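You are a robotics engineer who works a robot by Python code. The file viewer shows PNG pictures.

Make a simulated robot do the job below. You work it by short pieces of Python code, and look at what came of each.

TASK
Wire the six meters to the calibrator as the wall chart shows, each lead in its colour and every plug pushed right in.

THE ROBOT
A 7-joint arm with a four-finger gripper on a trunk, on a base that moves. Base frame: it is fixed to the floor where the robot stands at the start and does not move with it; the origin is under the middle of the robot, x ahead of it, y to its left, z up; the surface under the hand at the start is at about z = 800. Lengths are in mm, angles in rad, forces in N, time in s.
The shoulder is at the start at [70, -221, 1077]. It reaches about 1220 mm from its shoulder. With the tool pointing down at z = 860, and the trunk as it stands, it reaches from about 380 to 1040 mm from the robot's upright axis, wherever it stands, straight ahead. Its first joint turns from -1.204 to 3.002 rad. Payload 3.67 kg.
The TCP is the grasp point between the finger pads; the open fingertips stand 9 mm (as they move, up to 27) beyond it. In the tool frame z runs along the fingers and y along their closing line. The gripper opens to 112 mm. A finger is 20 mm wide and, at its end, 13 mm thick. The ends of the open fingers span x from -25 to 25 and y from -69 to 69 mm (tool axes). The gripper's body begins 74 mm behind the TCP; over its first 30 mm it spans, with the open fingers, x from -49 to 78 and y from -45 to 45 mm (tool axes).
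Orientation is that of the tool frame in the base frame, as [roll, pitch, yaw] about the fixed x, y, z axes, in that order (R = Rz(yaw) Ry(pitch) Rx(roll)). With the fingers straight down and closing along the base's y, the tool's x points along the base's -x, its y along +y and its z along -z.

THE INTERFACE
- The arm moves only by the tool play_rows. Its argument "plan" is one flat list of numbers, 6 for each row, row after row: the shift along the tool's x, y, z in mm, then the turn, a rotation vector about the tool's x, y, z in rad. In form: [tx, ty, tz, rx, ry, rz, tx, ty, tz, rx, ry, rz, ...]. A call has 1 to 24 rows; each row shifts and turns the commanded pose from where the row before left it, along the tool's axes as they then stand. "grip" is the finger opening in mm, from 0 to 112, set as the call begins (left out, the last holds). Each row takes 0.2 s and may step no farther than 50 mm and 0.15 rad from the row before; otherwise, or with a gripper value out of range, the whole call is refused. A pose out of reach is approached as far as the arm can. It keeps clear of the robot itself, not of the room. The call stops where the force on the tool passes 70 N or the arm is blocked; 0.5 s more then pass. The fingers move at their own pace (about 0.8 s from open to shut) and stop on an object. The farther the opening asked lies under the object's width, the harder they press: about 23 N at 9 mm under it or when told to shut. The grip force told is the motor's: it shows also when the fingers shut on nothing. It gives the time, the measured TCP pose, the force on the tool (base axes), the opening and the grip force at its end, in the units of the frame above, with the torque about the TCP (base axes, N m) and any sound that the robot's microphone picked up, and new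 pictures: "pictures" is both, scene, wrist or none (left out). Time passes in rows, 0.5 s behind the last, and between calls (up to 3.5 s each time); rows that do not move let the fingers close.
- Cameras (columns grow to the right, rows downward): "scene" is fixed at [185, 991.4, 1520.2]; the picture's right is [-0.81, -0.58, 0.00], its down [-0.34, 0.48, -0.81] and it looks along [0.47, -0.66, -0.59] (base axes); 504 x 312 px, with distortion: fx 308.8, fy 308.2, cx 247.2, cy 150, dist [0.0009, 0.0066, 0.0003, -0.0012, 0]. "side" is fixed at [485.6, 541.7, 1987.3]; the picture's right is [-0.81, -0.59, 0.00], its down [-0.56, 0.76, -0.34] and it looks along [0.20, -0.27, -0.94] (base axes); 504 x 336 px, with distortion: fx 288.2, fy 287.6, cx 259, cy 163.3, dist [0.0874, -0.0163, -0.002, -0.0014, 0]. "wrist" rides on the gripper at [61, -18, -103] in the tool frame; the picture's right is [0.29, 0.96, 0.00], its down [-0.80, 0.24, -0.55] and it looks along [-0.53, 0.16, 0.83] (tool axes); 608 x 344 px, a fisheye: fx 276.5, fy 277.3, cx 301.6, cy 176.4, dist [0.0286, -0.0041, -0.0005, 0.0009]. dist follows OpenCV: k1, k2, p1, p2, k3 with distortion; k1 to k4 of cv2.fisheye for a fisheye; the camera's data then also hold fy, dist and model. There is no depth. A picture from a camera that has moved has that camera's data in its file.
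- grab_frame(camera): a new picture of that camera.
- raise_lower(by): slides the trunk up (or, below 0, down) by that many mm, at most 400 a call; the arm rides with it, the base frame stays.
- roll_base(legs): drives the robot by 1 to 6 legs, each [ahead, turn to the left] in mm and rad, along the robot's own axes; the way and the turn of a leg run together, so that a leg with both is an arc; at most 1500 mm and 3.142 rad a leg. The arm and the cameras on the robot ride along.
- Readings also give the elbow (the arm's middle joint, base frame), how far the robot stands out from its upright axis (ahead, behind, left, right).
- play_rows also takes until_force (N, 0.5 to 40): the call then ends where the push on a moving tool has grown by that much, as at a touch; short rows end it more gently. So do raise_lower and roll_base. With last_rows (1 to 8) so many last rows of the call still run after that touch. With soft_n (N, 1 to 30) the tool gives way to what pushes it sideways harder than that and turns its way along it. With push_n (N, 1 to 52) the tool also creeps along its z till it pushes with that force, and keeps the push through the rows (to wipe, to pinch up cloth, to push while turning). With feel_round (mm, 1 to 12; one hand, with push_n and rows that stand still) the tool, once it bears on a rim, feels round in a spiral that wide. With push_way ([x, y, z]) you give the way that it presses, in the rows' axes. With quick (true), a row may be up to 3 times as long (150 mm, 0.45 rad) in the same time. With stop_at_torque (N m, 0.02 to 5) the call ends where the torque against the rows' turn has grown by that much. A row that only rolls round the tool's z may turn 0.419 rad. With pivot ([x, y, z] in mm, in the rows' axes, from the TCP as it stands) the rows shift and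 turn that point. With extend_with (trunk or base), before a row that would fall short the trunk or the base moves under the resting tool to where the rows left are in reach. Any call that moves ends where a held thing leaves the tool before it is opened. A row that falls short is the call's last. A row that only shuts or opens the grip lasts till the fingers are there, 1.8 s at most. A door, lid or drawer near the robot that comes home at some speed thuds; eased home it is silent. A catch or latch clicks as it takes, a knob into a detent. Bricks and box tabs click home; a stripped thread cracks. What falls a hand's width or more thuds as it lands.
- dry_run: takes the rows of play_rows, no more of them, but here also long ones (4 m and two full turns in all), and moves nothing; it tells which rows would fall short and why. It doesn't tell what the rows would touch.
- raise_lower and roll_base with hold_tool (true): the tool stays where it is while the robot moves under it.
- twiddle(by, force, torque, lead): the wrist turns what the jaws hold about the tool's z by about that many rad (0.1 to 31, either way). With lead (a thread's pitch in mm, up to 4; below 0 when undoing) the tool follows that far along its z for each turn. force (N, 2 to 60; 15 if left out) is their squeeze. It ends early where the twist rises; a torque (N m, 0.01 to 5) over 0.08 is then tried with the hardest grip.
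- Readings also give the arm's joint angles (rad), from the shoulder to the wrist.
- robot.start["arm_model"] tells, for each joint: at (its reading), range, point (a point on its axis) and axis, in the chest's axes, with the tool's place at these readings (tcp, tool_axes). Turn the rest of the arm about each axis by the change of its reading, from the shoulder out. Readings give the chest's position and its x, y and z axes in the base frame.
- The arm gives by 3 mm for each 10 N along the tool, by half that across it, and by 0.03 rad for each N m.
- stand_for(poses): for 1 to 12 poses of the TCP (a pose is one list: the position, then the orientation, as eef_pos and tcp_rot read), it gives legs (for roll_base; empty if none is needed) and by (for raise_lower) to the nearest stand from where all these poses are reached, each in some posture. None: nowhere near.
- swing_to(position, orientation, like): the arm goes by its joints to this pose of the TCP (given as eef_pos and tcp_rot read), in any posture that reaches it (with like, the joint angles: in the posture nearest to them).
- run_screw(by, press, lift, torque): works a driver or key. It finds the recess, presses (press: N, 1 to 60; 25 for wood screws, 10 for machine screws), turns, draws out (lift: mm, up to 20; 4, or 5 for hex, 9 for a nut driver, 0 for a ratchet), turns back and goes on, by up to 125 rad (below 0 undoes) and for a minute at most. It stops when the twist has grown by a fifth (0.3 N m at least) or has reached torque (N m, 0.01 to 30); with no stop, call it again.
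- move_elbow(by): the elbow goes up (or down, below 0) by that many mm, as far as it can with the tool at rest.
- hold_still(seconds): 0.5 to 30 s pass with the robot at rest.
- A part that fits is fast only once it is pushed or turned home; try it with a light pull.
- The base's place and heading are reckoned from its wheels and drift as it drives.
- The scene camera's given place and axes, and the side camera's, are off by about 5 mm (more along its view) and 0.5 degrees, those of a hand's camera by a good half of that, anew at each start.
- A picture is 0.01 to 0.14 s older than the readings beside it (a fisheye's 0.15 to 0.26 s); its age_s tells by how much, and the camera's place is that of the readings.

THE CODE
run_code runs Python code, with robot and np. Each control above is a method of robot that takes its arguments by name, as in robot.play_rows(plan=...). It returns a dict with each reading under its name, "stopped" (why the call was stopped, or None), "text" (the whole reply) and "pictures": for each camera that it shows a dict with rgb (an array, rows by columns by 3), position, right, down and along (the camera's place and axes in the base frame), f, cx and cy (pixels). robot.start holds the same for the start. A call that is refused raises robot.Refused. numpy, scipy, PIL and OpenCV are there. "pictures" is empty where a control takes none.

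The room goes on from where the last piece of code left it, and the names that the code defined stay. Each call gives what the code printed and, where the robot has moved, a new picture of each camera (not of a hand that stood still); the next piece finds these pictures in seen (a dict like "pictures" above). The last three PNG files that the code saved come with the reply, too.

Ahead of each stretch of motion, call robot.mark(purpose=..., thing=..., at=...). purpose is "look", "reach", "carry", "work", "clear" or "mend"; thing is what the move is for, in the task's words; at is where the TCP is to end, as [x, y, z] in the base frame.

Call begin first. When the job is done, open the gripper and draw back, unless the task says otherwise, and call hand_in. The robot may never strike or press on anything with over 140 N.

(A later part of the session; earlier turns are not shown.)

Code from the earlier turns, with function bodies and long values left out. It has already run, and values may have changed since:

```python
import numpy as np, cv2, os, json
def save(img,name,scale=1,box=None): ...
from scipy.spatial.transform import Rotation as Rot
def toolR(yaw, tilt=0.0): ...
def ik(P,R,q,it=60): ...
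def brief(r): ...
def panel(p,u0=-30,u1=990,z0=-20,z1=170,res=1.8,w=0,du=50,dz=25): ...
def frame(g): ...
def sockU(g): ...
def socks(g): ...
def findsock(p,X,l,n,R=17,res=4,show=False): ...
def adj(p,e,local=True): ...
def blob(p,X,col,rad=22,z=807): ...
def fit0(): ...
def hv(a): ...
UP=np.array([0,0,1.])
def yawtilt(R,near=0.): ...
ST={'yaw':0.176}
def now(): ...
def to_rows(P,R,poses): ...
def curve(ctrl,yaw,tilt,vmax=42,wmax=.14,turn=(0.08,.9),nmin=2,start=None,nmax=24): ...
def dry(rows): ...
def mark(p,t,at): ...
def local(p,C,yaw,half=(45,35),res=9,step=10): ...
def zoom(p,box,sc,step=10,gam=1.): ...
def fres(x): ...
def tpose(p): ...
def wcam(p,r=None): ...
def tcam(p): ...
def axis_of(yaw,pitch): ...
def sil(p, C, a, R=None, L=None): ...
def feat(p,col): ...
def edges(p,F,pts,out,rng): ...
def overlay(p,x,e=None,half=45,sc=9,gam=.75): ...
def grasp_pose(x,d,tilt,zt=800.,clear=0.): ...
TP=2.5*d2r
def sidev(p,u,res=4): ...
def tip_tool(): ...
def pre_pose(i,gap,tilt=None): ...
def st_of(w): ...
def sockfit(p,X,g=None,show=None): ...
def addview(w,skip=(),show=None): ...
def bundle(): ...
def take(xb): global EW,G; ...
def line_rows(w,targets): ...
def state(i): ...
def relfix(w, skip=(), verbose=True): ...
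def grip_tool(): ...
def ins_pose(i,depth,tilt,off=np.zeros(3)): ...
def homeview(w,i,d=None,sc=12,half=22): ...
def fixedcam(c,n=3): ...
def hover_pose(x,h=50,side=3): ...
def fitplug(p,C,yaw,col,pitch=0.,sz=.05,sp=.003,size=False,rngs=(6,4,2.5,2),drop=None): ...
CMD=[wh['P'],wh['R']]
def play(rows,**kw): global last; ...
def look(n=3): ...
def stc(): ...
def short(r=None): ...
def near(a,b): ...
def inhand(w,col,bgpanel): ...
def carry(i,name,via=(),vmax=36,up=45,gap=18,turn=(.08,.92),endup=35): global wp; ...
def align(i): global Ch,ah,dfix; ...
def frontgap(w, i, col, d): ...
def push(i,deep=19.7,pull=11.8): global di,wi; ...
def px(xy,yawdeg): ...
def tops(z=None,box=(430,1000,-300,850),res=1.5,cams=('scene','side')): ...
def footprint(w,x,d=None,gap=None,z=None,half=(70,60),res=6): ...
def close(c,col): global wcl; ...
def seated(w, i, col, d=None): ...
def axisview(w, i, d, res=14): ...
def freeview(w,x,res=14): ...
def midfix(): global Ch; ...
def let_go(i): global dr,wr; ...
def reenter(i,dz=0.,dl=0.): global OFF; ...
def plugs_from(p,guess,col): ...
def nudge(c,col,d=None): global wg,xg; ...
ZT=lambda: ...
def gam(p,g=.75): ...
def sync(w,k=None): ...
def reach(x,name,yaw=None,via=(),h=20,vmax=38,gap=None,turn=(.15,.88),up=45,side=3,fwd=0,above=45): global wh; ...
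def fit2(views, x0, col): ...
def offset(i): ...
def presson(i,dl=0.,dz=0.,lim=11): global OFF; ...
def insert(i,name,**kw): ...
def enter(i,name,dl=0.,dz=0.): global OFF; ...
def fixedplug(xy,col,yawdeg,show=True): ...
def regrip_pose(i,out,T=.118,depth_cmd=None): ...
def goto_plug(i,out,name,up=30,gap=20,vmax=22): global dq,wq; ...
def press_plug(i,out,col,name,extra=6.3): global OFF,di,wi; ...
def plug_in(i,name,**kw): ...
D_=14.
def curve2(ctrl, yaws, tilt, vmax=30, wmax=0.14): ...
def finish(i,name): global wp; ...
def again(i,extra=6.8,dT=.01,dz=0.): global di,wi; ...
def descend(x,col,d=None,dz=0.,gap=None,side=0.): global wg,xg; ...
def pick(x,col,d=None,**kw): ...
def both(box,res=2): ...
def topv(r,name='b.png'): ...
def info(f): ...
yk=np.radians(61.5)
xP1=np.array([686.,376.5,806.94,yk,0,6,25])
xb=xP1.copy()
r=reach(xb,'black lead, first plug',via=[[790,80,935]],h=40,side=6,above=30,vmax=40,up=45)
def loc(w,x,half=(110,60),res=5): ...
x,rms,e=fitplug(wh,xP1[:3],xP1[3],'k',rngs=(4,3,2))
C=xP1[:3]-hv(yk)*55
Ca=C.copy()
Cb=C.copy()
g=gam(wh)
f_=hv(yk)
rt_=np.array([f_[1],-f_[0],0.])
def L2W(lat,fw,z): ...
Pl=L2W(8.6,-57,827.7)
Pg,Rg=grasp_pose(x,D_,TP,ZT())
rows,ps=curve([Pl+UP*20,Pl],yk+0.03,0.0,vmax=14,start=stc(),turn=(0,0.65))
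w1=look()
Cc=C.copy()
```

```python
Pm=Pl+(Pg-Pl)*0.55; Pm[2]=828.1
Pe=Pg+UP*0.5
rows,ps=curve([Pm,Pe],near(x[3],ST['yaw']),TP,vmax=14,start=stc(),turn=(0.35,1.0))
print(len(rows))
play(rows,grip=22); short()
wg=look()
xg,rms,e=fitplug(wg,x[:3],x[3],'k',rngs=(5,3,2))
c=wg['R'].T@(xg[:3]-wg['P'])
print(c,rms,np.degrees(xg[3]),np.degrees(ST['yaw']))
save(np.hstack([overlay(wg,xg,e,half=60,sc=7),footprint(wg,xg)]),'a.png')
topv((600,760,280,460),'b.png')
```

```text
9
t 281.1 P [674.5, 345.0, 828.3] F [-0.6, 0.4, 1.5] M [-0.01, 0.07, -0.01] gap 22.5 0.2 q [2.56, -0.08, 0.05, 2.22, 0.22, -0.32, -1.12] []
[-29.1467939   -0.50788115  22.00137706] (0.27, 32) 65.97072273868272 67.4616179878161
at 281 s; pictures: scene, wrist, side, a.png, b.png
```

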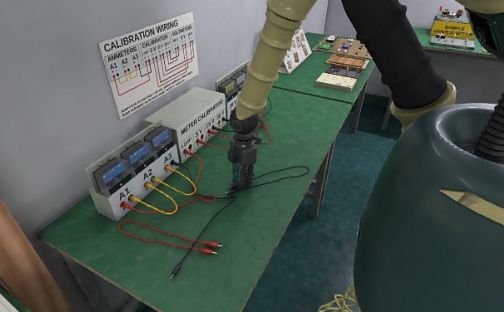

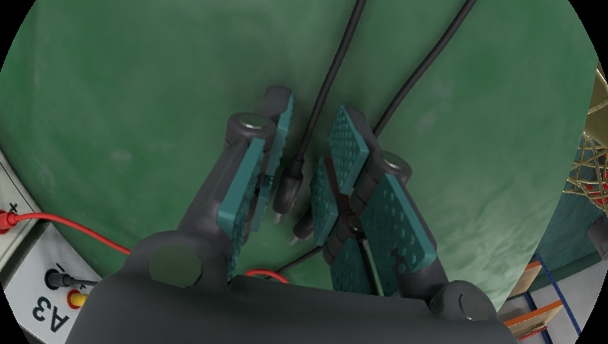

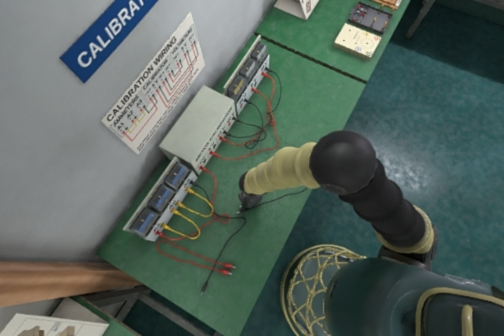

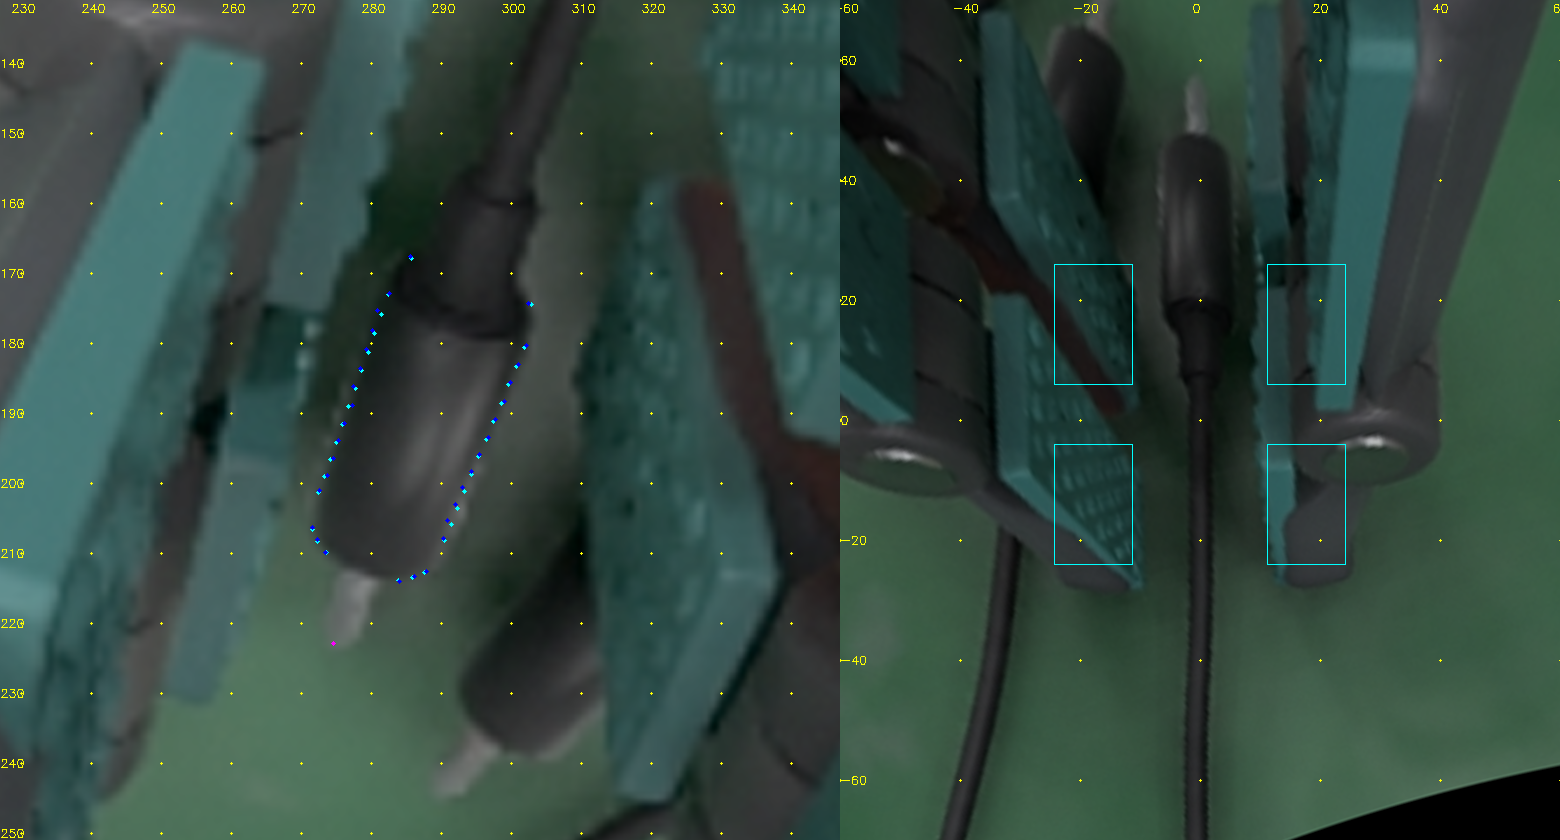

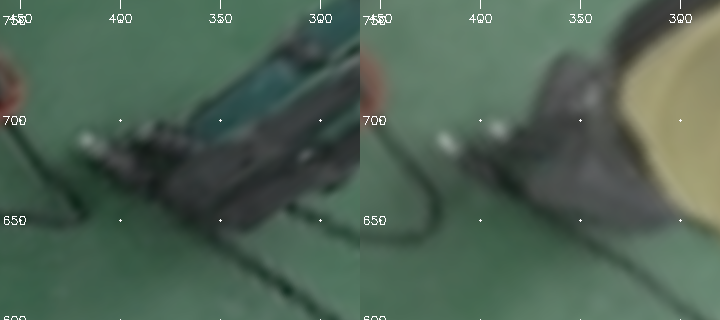

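```python
ok=close(c,'k')
print(ok)
```

```text
t 281.7 P [674.7, 345.1, 828.1] F [0.6, -0.2, 0.7] M [0.02, -0.02, 0.01] gap 12.4 22.8 q [2.56, -0.08, 0.05, 2.22, 0.22, -0.32, -1.12] []
  held [-28.94   0.    23.06] 0.038 zoff 0.27 fz 0.22 by picture [-28.86  -1.    23.05] [-0.999 -0.01   0.038]
True
at 282 s; pictures: scene, wrist, side
```

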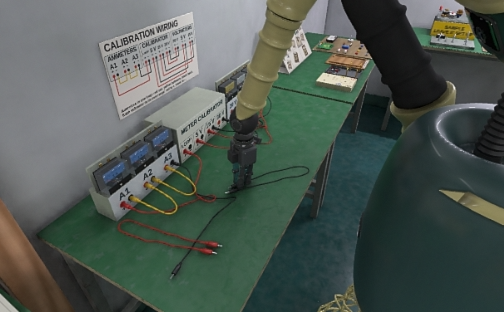

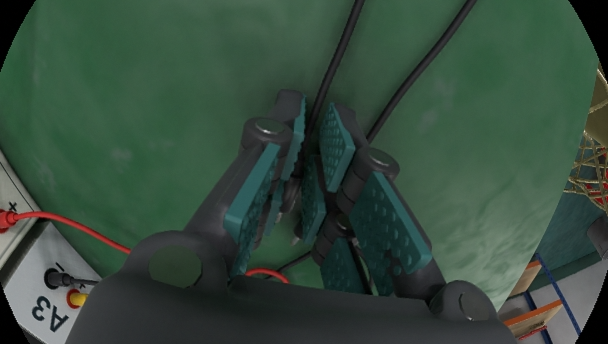

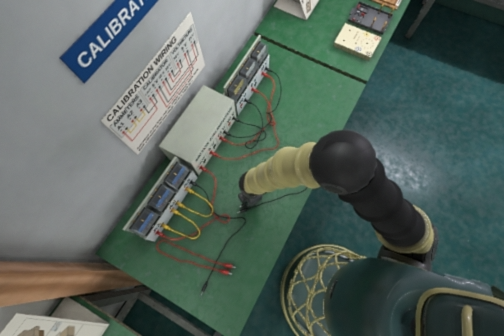

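```python
ok=plug_in(17,'black lead, plug into meter 5 V -',via=[[785,270,945],[810,20,960],[870,-118,940]],vmax=32,up=70,endup=35)
print(ok)
topv((480,1010,-200,480),'b.png')
```

```text
t 287.0 P [908.2, -112.3, 863.4] F [0.1, 0.3, -1.3] M [-0.01, 0.0, -0.03] gap 12.4 22.8 q [2.31, 0.31, -0.56, 1.48, 0.34, -0.8, -0.78] []
  seen ['C30+', 'C30-', 'V5-', 'V15+', 'V15-'] shift n/l/z [-0.27  0.54  0.09] res px 0.14
  in hand [-28.54  -0.64  23.04] [-0.999  0.002  0.038] was [-28.94   0.    23.06]
  track err [0.85 0.61 0.17] [-0.0037 -0.0038  0.005 ]
t 288.8 P [929.7, -110.5, 863.8] F [-3.3, -0.8, -0.7] M [-0.01, 0.08, -0.01] gap 12.4 22.7 q [2.28, 0.31, -0.55, 1.42, 0.34, -0.84, -0.74] []
  seen ['C30+', 'C30-', 'V30+', 'V15+', 'V15-'] shift n/l/z [-1.27 -0.99  1.06] res px 0.22
  tip in/right/up [ 2.16 -0.5   1.18] F [-3.4  0.4 -0.7]
t 291.0 P [939.9, -109.1, 861.9] F [0.1, -0.7, -1.5] M [-0.01, 0.08, -0.08] gap 12.4 22.9 q [2.28, 0.32, -0.54, 1.43, 0.36, -0.79, -0.77] ['heard: snap']
  seen ['C30-', 'V30+', 'V15+', 'V15-'] shift n/l/z [-1.14 -1.54  0.75] res px 0.26
  T 0.096 tip in/right/up [14.04 -0.48  1.87] F [ 0.   0.7 -1.5] Ml -0.081 shoulder gap (np.float64(0.24), np.float64(10.5), np.float64(6.2), 21)
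True
at 291 s; pictures: scene, wrist, side, a.png, b.png
```

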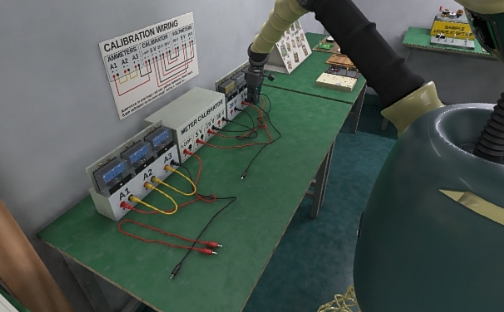

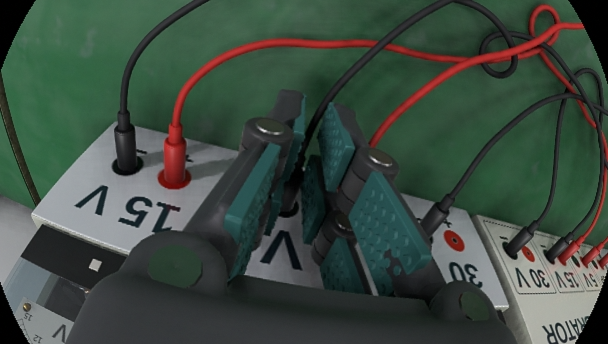

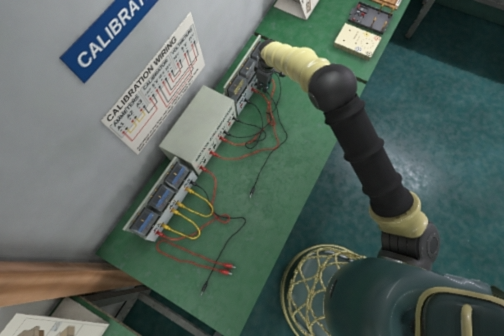

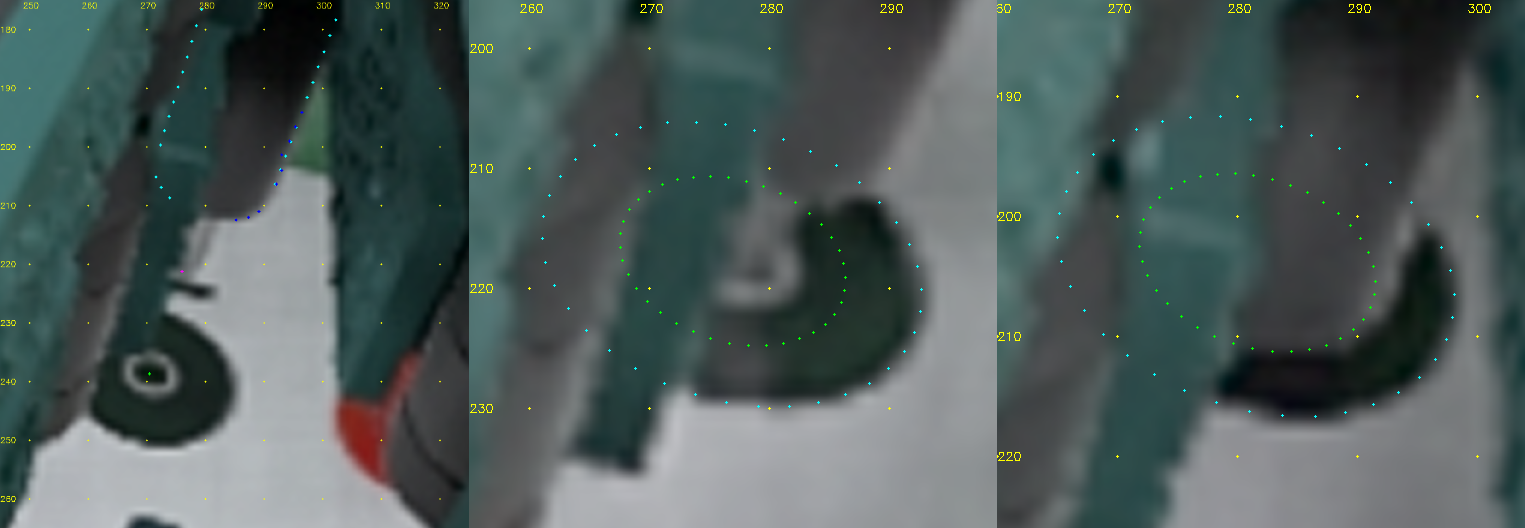

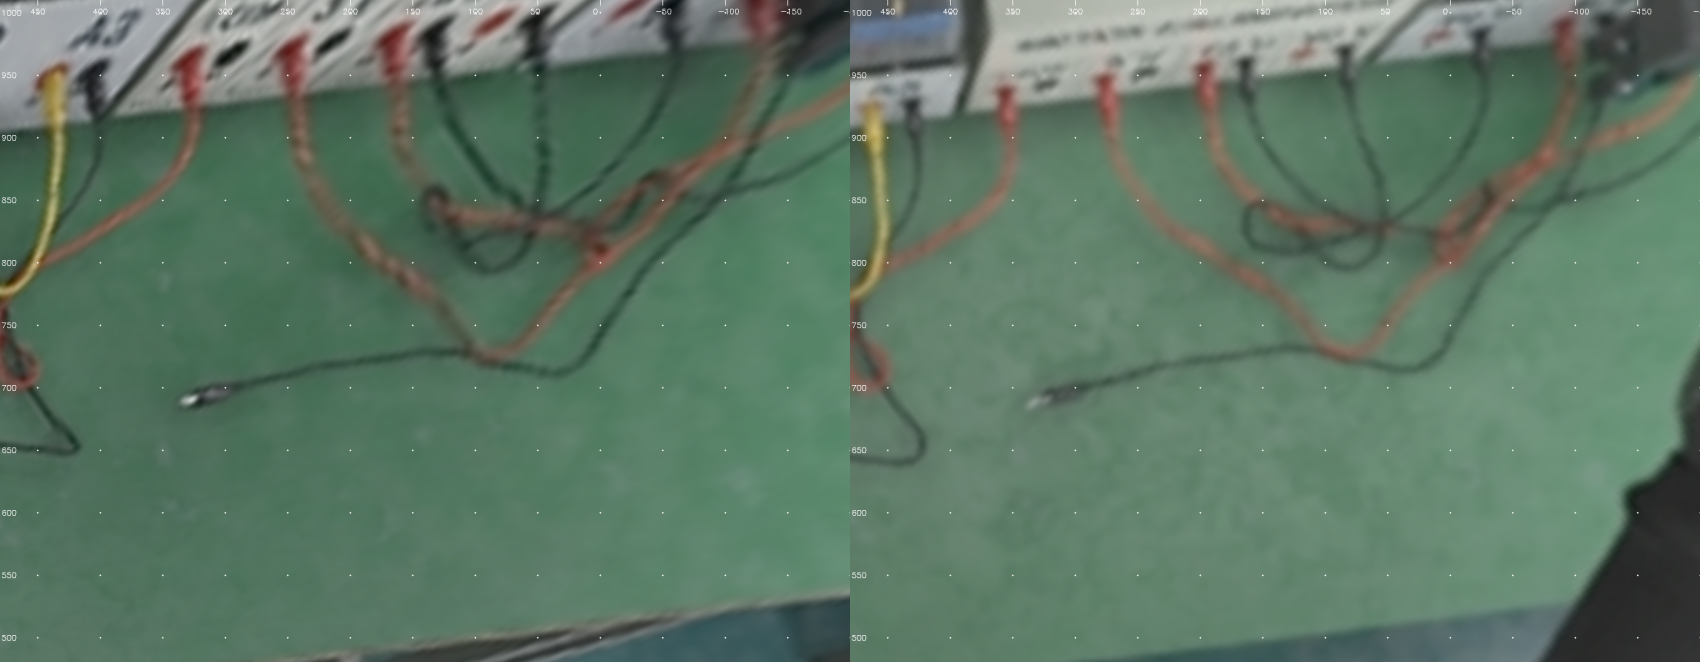

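```python
im=let_go(17)
save(im,'b.png')
x0=fixedplug(np.array([695,313.]),'k',104)
r=reach(x0,'black lead, other plug',via=[[800,80,945]],h=40,side=6,above=30,vmax=40,up=50)
print(r)
if r is not False:
    x,rms,e=fitplug(wh,x0[:3],x0[3],'k',rngs=(10,6,3,2))
    print(x,rms,np.degrees(x[3]))
    save(np.hstack([overlay(wh,x,e,half=60,sc=7),footprint(wh,x)]),'a.png')
```

```text
t 291.6 P [937.4, -109.9, 863.1] F [-0.2, 0.2, -0.8] M [0.01, -0.01, -0.01] gap 21.8 0.0 q [2.28, 0.32, -0.54, 1.43, 0.36, -0.79, -0.77] []
  seen ['C30+', 'C30-', 'V30+', 'V15+', 'V15-'] shift n/l/z [ 0.66 -1.    0.37] res px 0.41
  released gap (np.float64(-0.05), np.float64(9.9), np.float64(5.9), 20)
V5- view from normal 46.1 e1 l/z [0.16 0.99] e2 l/z [ 0.99 -0.16] dist 164
  blobs [693.84821453 311.81422638 807.        ] [693.7229734  311.99774662 807.        ]
t 295.9 P [708.6, 290.1, 869.3] F [-0.1, 1.1, -0.3] M [-0.03, -0.02, -0.01] gap 21.8 0.0 q [2.62, 0.09, 0.01, 2.16, -0.11, -0.46, -1.57] []
  track err [1.93 1.27 1.3 ] [-0.0028  0.0037 -0.0041]
True
[695.06270859 311.68284828 806.93881802   1.84124261  -0.00016824   5.99611367  24.99502722] (0.24, 32) 105.49543040308585
at 296 s; pictures: scene, wrist, side, b.png, a.png
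```

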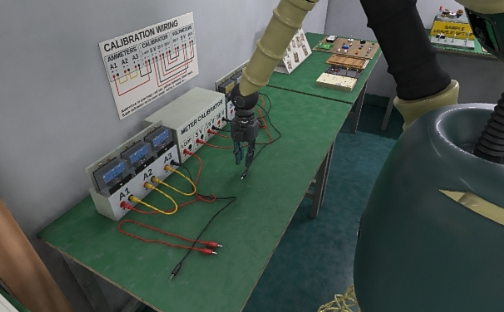

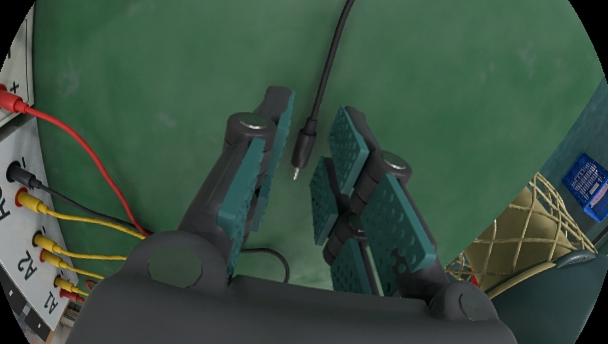

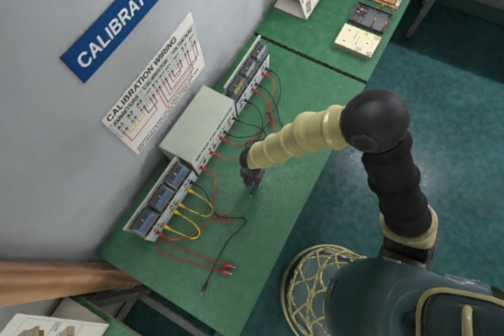

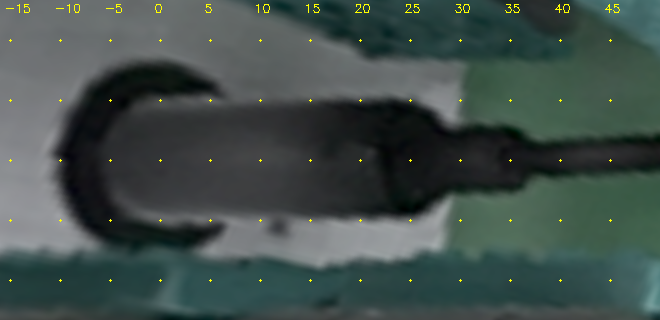

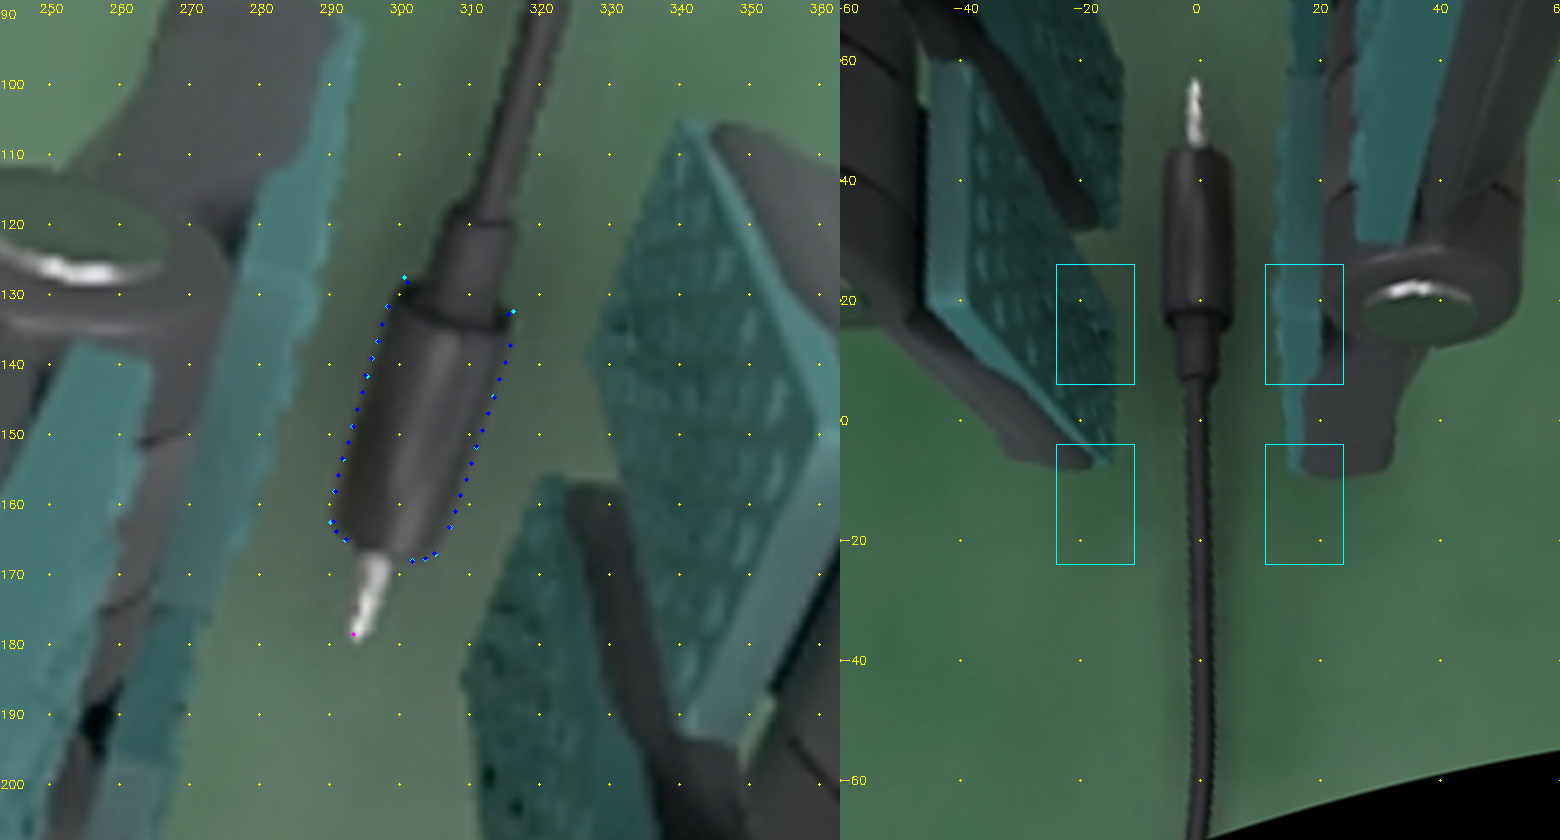

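```python
ok=pick(x,'k')
print(ok)
if ok:
    ok=plug_in(9,'black lead, plug into calibrator 5 V -',via=[[790,250,935]],vmax=24,up=60,endup=40)
    print(ok)
```

```text
t 297.2 P [702.0, 283.3, 829.2] F [-0.1, 0.6, 0.8] M [0.01, 0.0, 0.0] gap 21.8 0.1 q [2.54, 0.1, 0.01, 2.17, -0.14, -0.38, -1.58] []
  plug in tool [-24.92  -0.25  23.09] (0.41, 32) dyaw 0.001 z 828.87 aim 828.21
t 297.6 P [703.3, 285.1, 827.9] F [0.2, 0.4, 2.0] M [0.03, 0.05, 0.02] gap 12.4 23.1 q [2.54, 0.11, 0.01, 2.17, -0.14, -0.38, -1.59] []
  held [-24.58   0.    22.5 ] 0.046 zoff 0.87 fz 2.0 by picture [-26.12  -0.43  22.57] [-0.999 -0.006  0.046]
True
t 301.4 P [867.9, 242.7, 863.0] F [0.3, -1.4, -0.7] M [0.0, 0.0, -0.01] gap 12.4 22.5 q [2.39, -0.16, -0.3, 1.8, 0.54, -0.66, -0.5] []
  seen ['A3-', 'C5-', 'C15-', 'C30+', 'C30-'] shift n/l/z [-0.5  -1.37  0.34] res px 0.22
  in hand [-26.15  -0.65  22.57] [-0.999  0.004  0.046] was [-24.58   0.    22.5 ]
  track err [ 0.54 -1.43 -0.21] [0.0017 0.0001 0.0022]
t 303.2 P [886.9, 244.5, 863.9] F [-2.7, -0.4, 1.0] M [-0.03, 0.01, -0.02] gap 12.4 23.0 q [2.37, -0.16, -0.32, 1.74, 0.55, -0.7, -0.49] []
  seen ['A3-', 'C15-', 'C30+', 'C30-'] shift n/l/z [-0.32 -0.95 -0.06] res px 0.17
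  tip in/right/up [ 2.01 -0.09  0.92] F [-2.7  0.1  1. ]
t 305.4 P [897.2, 248.4, 860.9] F [5.1, 0.5, -1.5] M [0.01, 0.02, -0.06] gap 12.4 23.4 q [2.38, -0.14, -0.29, 1.77, 0.57, -0.59, -0.52] ['heard: snap']
  seen ['A3-', 'L+', 'C15+', 'C15-', 'C30+', 'C30-'] shift n/l/z [-0.45  0.35 -0.14] res px 0.52
  T 0.137 tip in/right/up [14.63 -0.06  2.49] F [ 5.1  0.1 -1.5] Ml -0.019 shoulder gap (np.float64(0.36), np.float64(9.9), np.float64(5.5), 30)
True
at 305 s; pictures: scene, wrist, side, a.png
```

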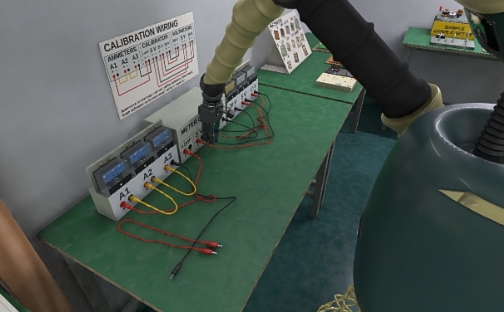

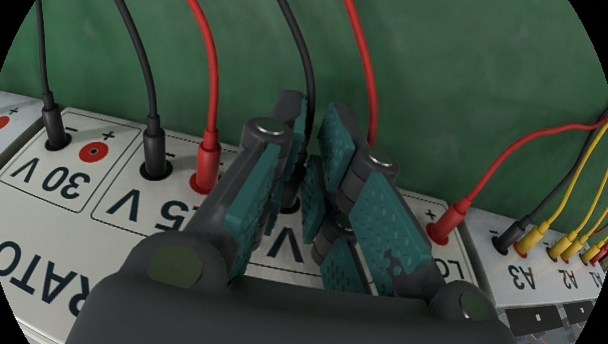

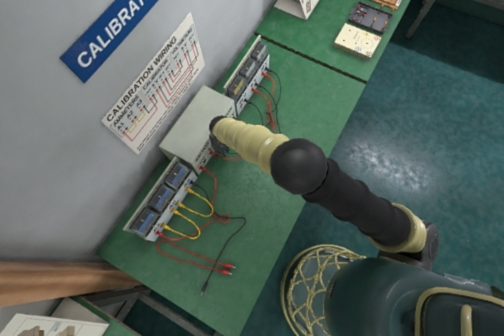

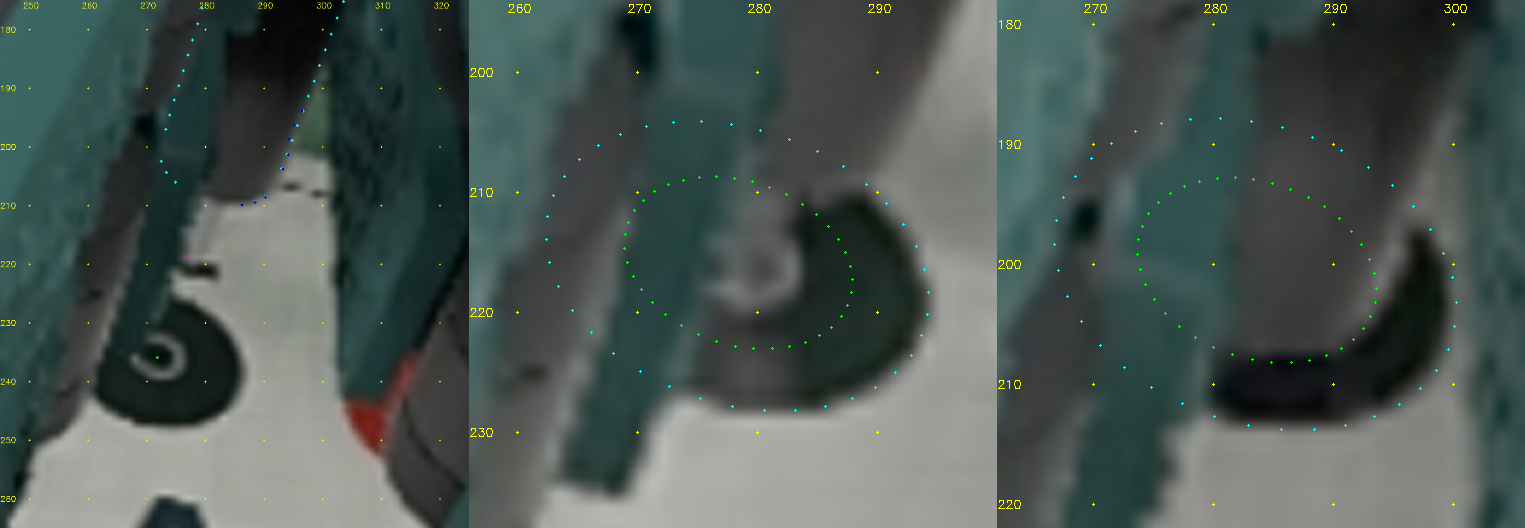

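```python
im=let_go(9)
save(im,'b.png')
topv((480,930,370,800),'a.png')
```

```text
t 306.4 P [897.4, 247.0, 860.2] F [-0.3, -0.7, 0.7] M [0.01, 0.0, -0.02] gap 22.0 0.1 q [2.38, -0.14, -0.29, 1.77, 0.57, -0.59, -0.52] []
  seen ['A3-', 'L+', 'C15-', 'C30+', 'C30-'] shift n/l/z [-0.07  0.11  1.67] res px 0.24
  released gap (np.float64(0.36), np.float64(10.0), np.float64(5.6), 24)
C5- view from normal 44.9 e1 l/z [0.17 0.99] e2 l/z [ 0.99 -0.17] dist 162
at 306 s; pictures: scene, wrist, side, b.png, a.png
```

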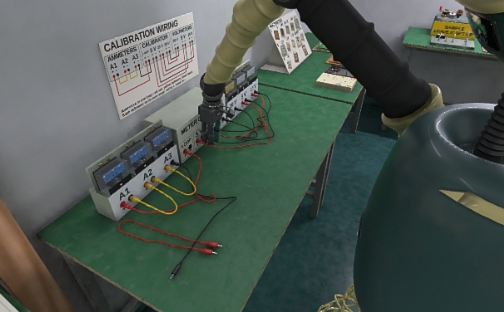

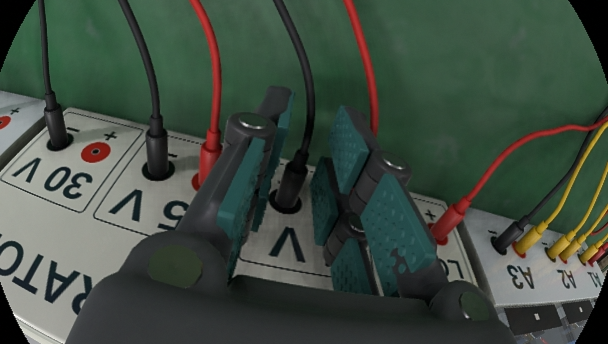

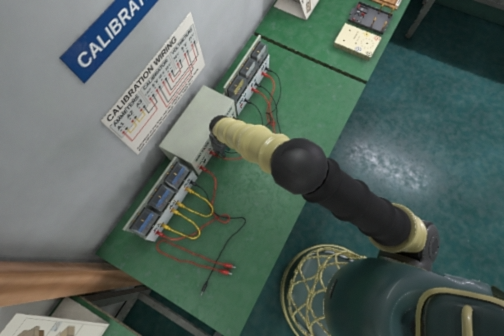

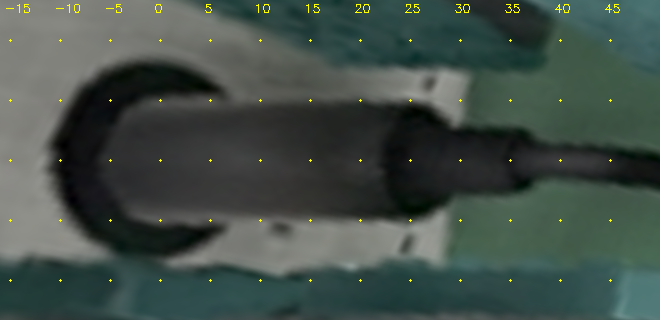

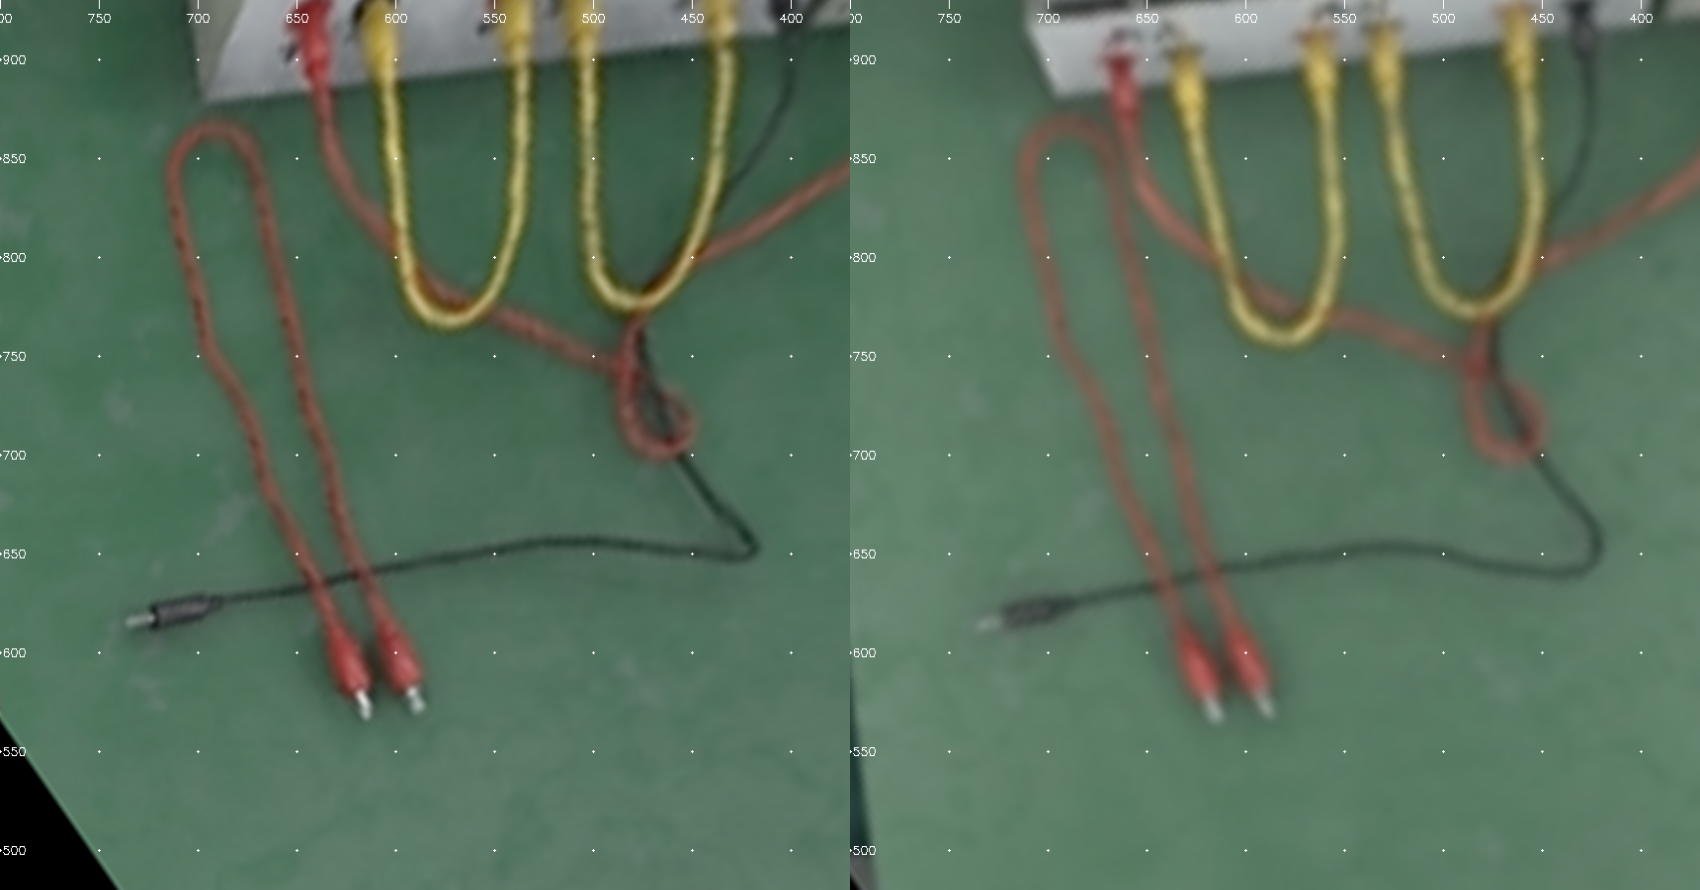

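```python
xa=fixedplug(np.array([596,597.]),'r',201)
xb2=fixedplug(np.array([594,623.]),'r',199)
print(xa,xb2)
for yd in (-159,201):
    y_=np.radians(yd); xx=xa.copy(); xx[3]=y_
    Pg,Rg=grasp_pose(xx,D_,TP,ZT())
    P0=CMD[0]
    rows,ps=curve([P0+UP*50,np.array([760,430,945.]),Pg+UP*70,Pg+UP*0.3],y_,TP,vmax=48,wmax=0.4,start=stc(),turn=(0.15,0.85))
    print(yd,len(rows))
    r=robot.dry_run(plan=list(map(float,np.ravel(rows))))
    print(r['text'][:600])
```

```text
blobs [596.76300796 598.84776781 807.        ] [596.64739078 599.75369241 807.        ]
  blobs [594.45292212 624.44979376 807.        ] [592.25998186 623.61267725 807.        ]
[594.83803852 598.58399421 806.94         3.5081118    0.           6.          25.        ] [591.46541484 623.3800992  806.94         3.47320521   0.           6.          25.        ]
-159 14
would fall short: row 11, 12, 13, 14 (row 11: the arm would meet the robot's body; short by 36.0 mm and 0.262 rad; another posture of the arm reaches the last pose; with extend_with the robot looks for a place from which the rows are in reach)
201 14
every row is in reach
at 306 s; pictures: scene, wrist, side
```

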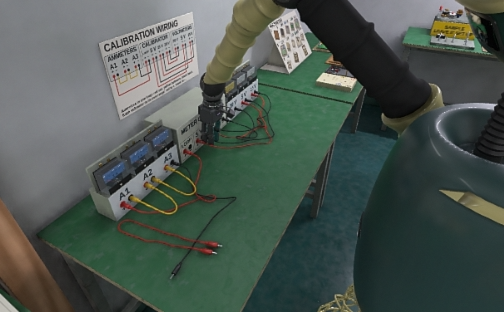

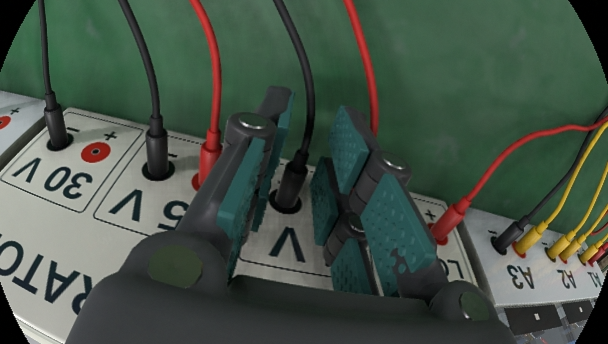

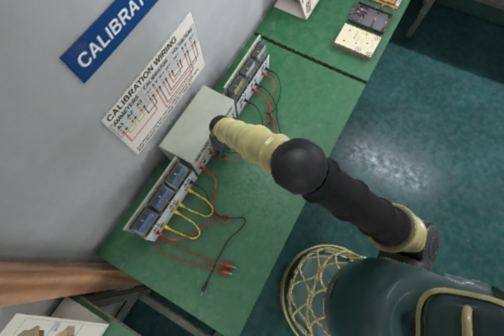

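```python
xa[3]=np.radians(201)
r=reach(xa,'red lead, first plug',yaw=np.radians(201),via=[[760,420,945]],h=40,side=4,above=30,vmax=36,up=50,fwd=10,turn=(0.1,0.92))
print(r)
if r is not False:
    x,rms,e=fitplug(wh,xa[:3],xa[3],'r',rngs=(6,4,3,2))
    print(x,rms,np.degrees(x[3]))
    save(np.hstack([overlay(wh,x,e,half=60,sc=7),footprint(wh,x,gap=17)]),'a.png')
```

```text
t 313.6 P [610.4, 609.5, 869.2] F [-0.2, -0.3, -0.1] M [-0.03, 0.01, 0.01] gap 22.0 0.1 q [2.48, -0.09, 0.65, 2.01, -0.52, -0.65, -2.31] []
  track err [1.55 0.86 0.76] [-0.0037  0.0022 -0.0014]
True
[595.51734963 599.86877005 806.94101191   3.53703696  -0.00013103   6.02183956  24.99694306] (0.24, 32) 202.65728976449174
at 314 s; pictures: scene, wrist, side, a.png
```

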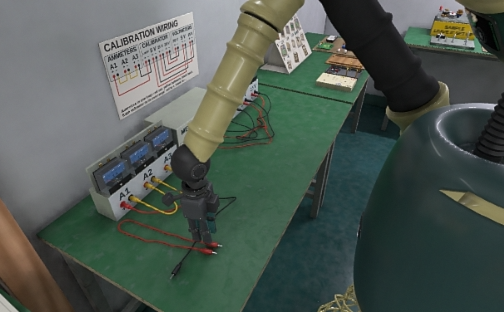

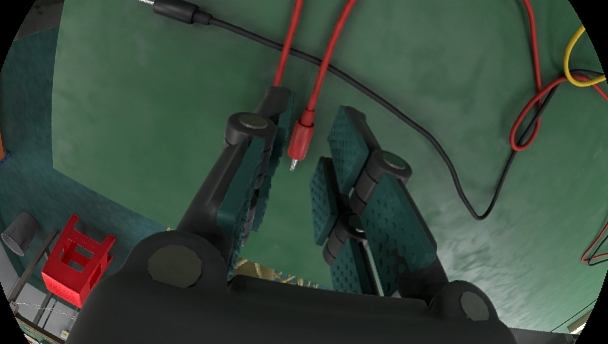

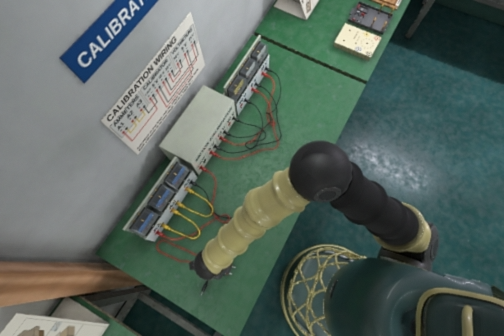

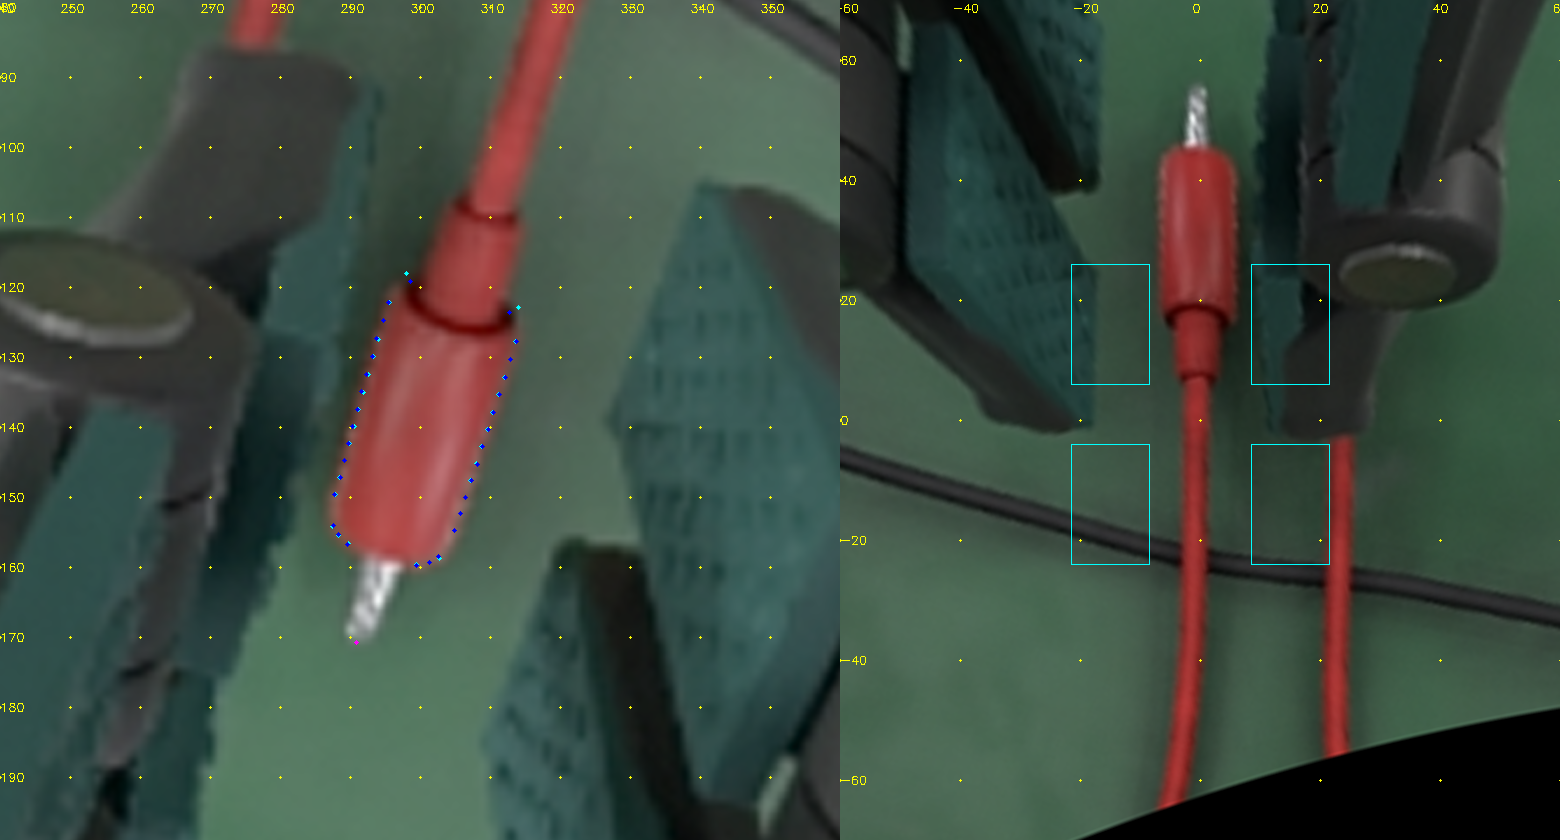

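```python
def swoop(x,col,prof,gap,uf=7):
    global wg,xg
    Pg,Rg=grasp_pose(x,D_,TP,ZT())
    f=hv(x[3]); rt=np.array([f[1],-f[0],0.])
    R0=CMD[1]; v=Rot.from_matrix(R0.T@Rg).as_rotvec()
    poses=[]
    for k,(dz,fw,lat) in enumerate(prof):
        a=min(1,(k+1)/2)
        poses.append((Pg+UP*dz+f*fw+rt*lat,R0@Rot.from_rotvec(v*a).as_matrix()))
    rows=to_rows(CMD[0],CMD[1],poses)
    print(np.round(np.reshape(rows,(-1,6)),2))
    play(rows,grip=gap,until_force=uf); short()
    wg=look()
    xg,rms,e=fitplug(wg,x[:3],x[3],col,rngs=(5,3,2))
    c=wg['R'].T@(xg[:3]-wg['P'])
    print('plug in tool',np.round(c,2),rms,'dyaw',near(xg[3],ST['yaw'])-ST['yaw'])
    save(np.hstack([overlay(wg,xg,e,half=60,sc=7),footprint(wg,xg)]),'a.png')
    return c
c=swoop(x,'r',[(32,11,-0.5),(22,12,-2.8),(13,12.5,-3.25),(6,12.5,-3.25),(1.2,12.5,-3.25),(0.2,10.5,-3.0),(0.2,5,-2.2),(0.2,0.3,-1.2)],18)
```

```text
[[-1.07  3.27  8.75  0.    0.   -0.02]
 [-0.51  2.3  10.04  0.    0.   -0.02]
 [-0.11  0.45  9.01  0.    0.    0.  ]
 [ 0.31  0.    6.99  0.    0.    0.  ]
 [ 0.21  0.    4.8   0.    0.    0.  ]
 [ 2.04 -0.25  0.91  0.    0.    0.  ]
 [ 5.49 -0.8  -0.24  0.    0.    0.  ]
 [ 4.7  -1.   -0.21  0.    0.    0.  ]]
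STOPPED stopped in row 8: the force on the tool changed by as much as was asked; the commanded pose now lies on the row's line, as far along as the tool got
t 316.4 P [614.6, 603.9, 827.5] F [-0.5, 0.5, -0.7] M [-0.01, 0.01, -0.02] gap 18.0 0.1 q [2.42, -0.11, 0.61, 2.01, -0.57, -0.57, -2.31] []
plug in tool [-17.6   -3.19  21.88] (0.81, 22) dyaw -0.0004534446328392505
at 316 s; pictures: scene, wrist, side, a.png
```

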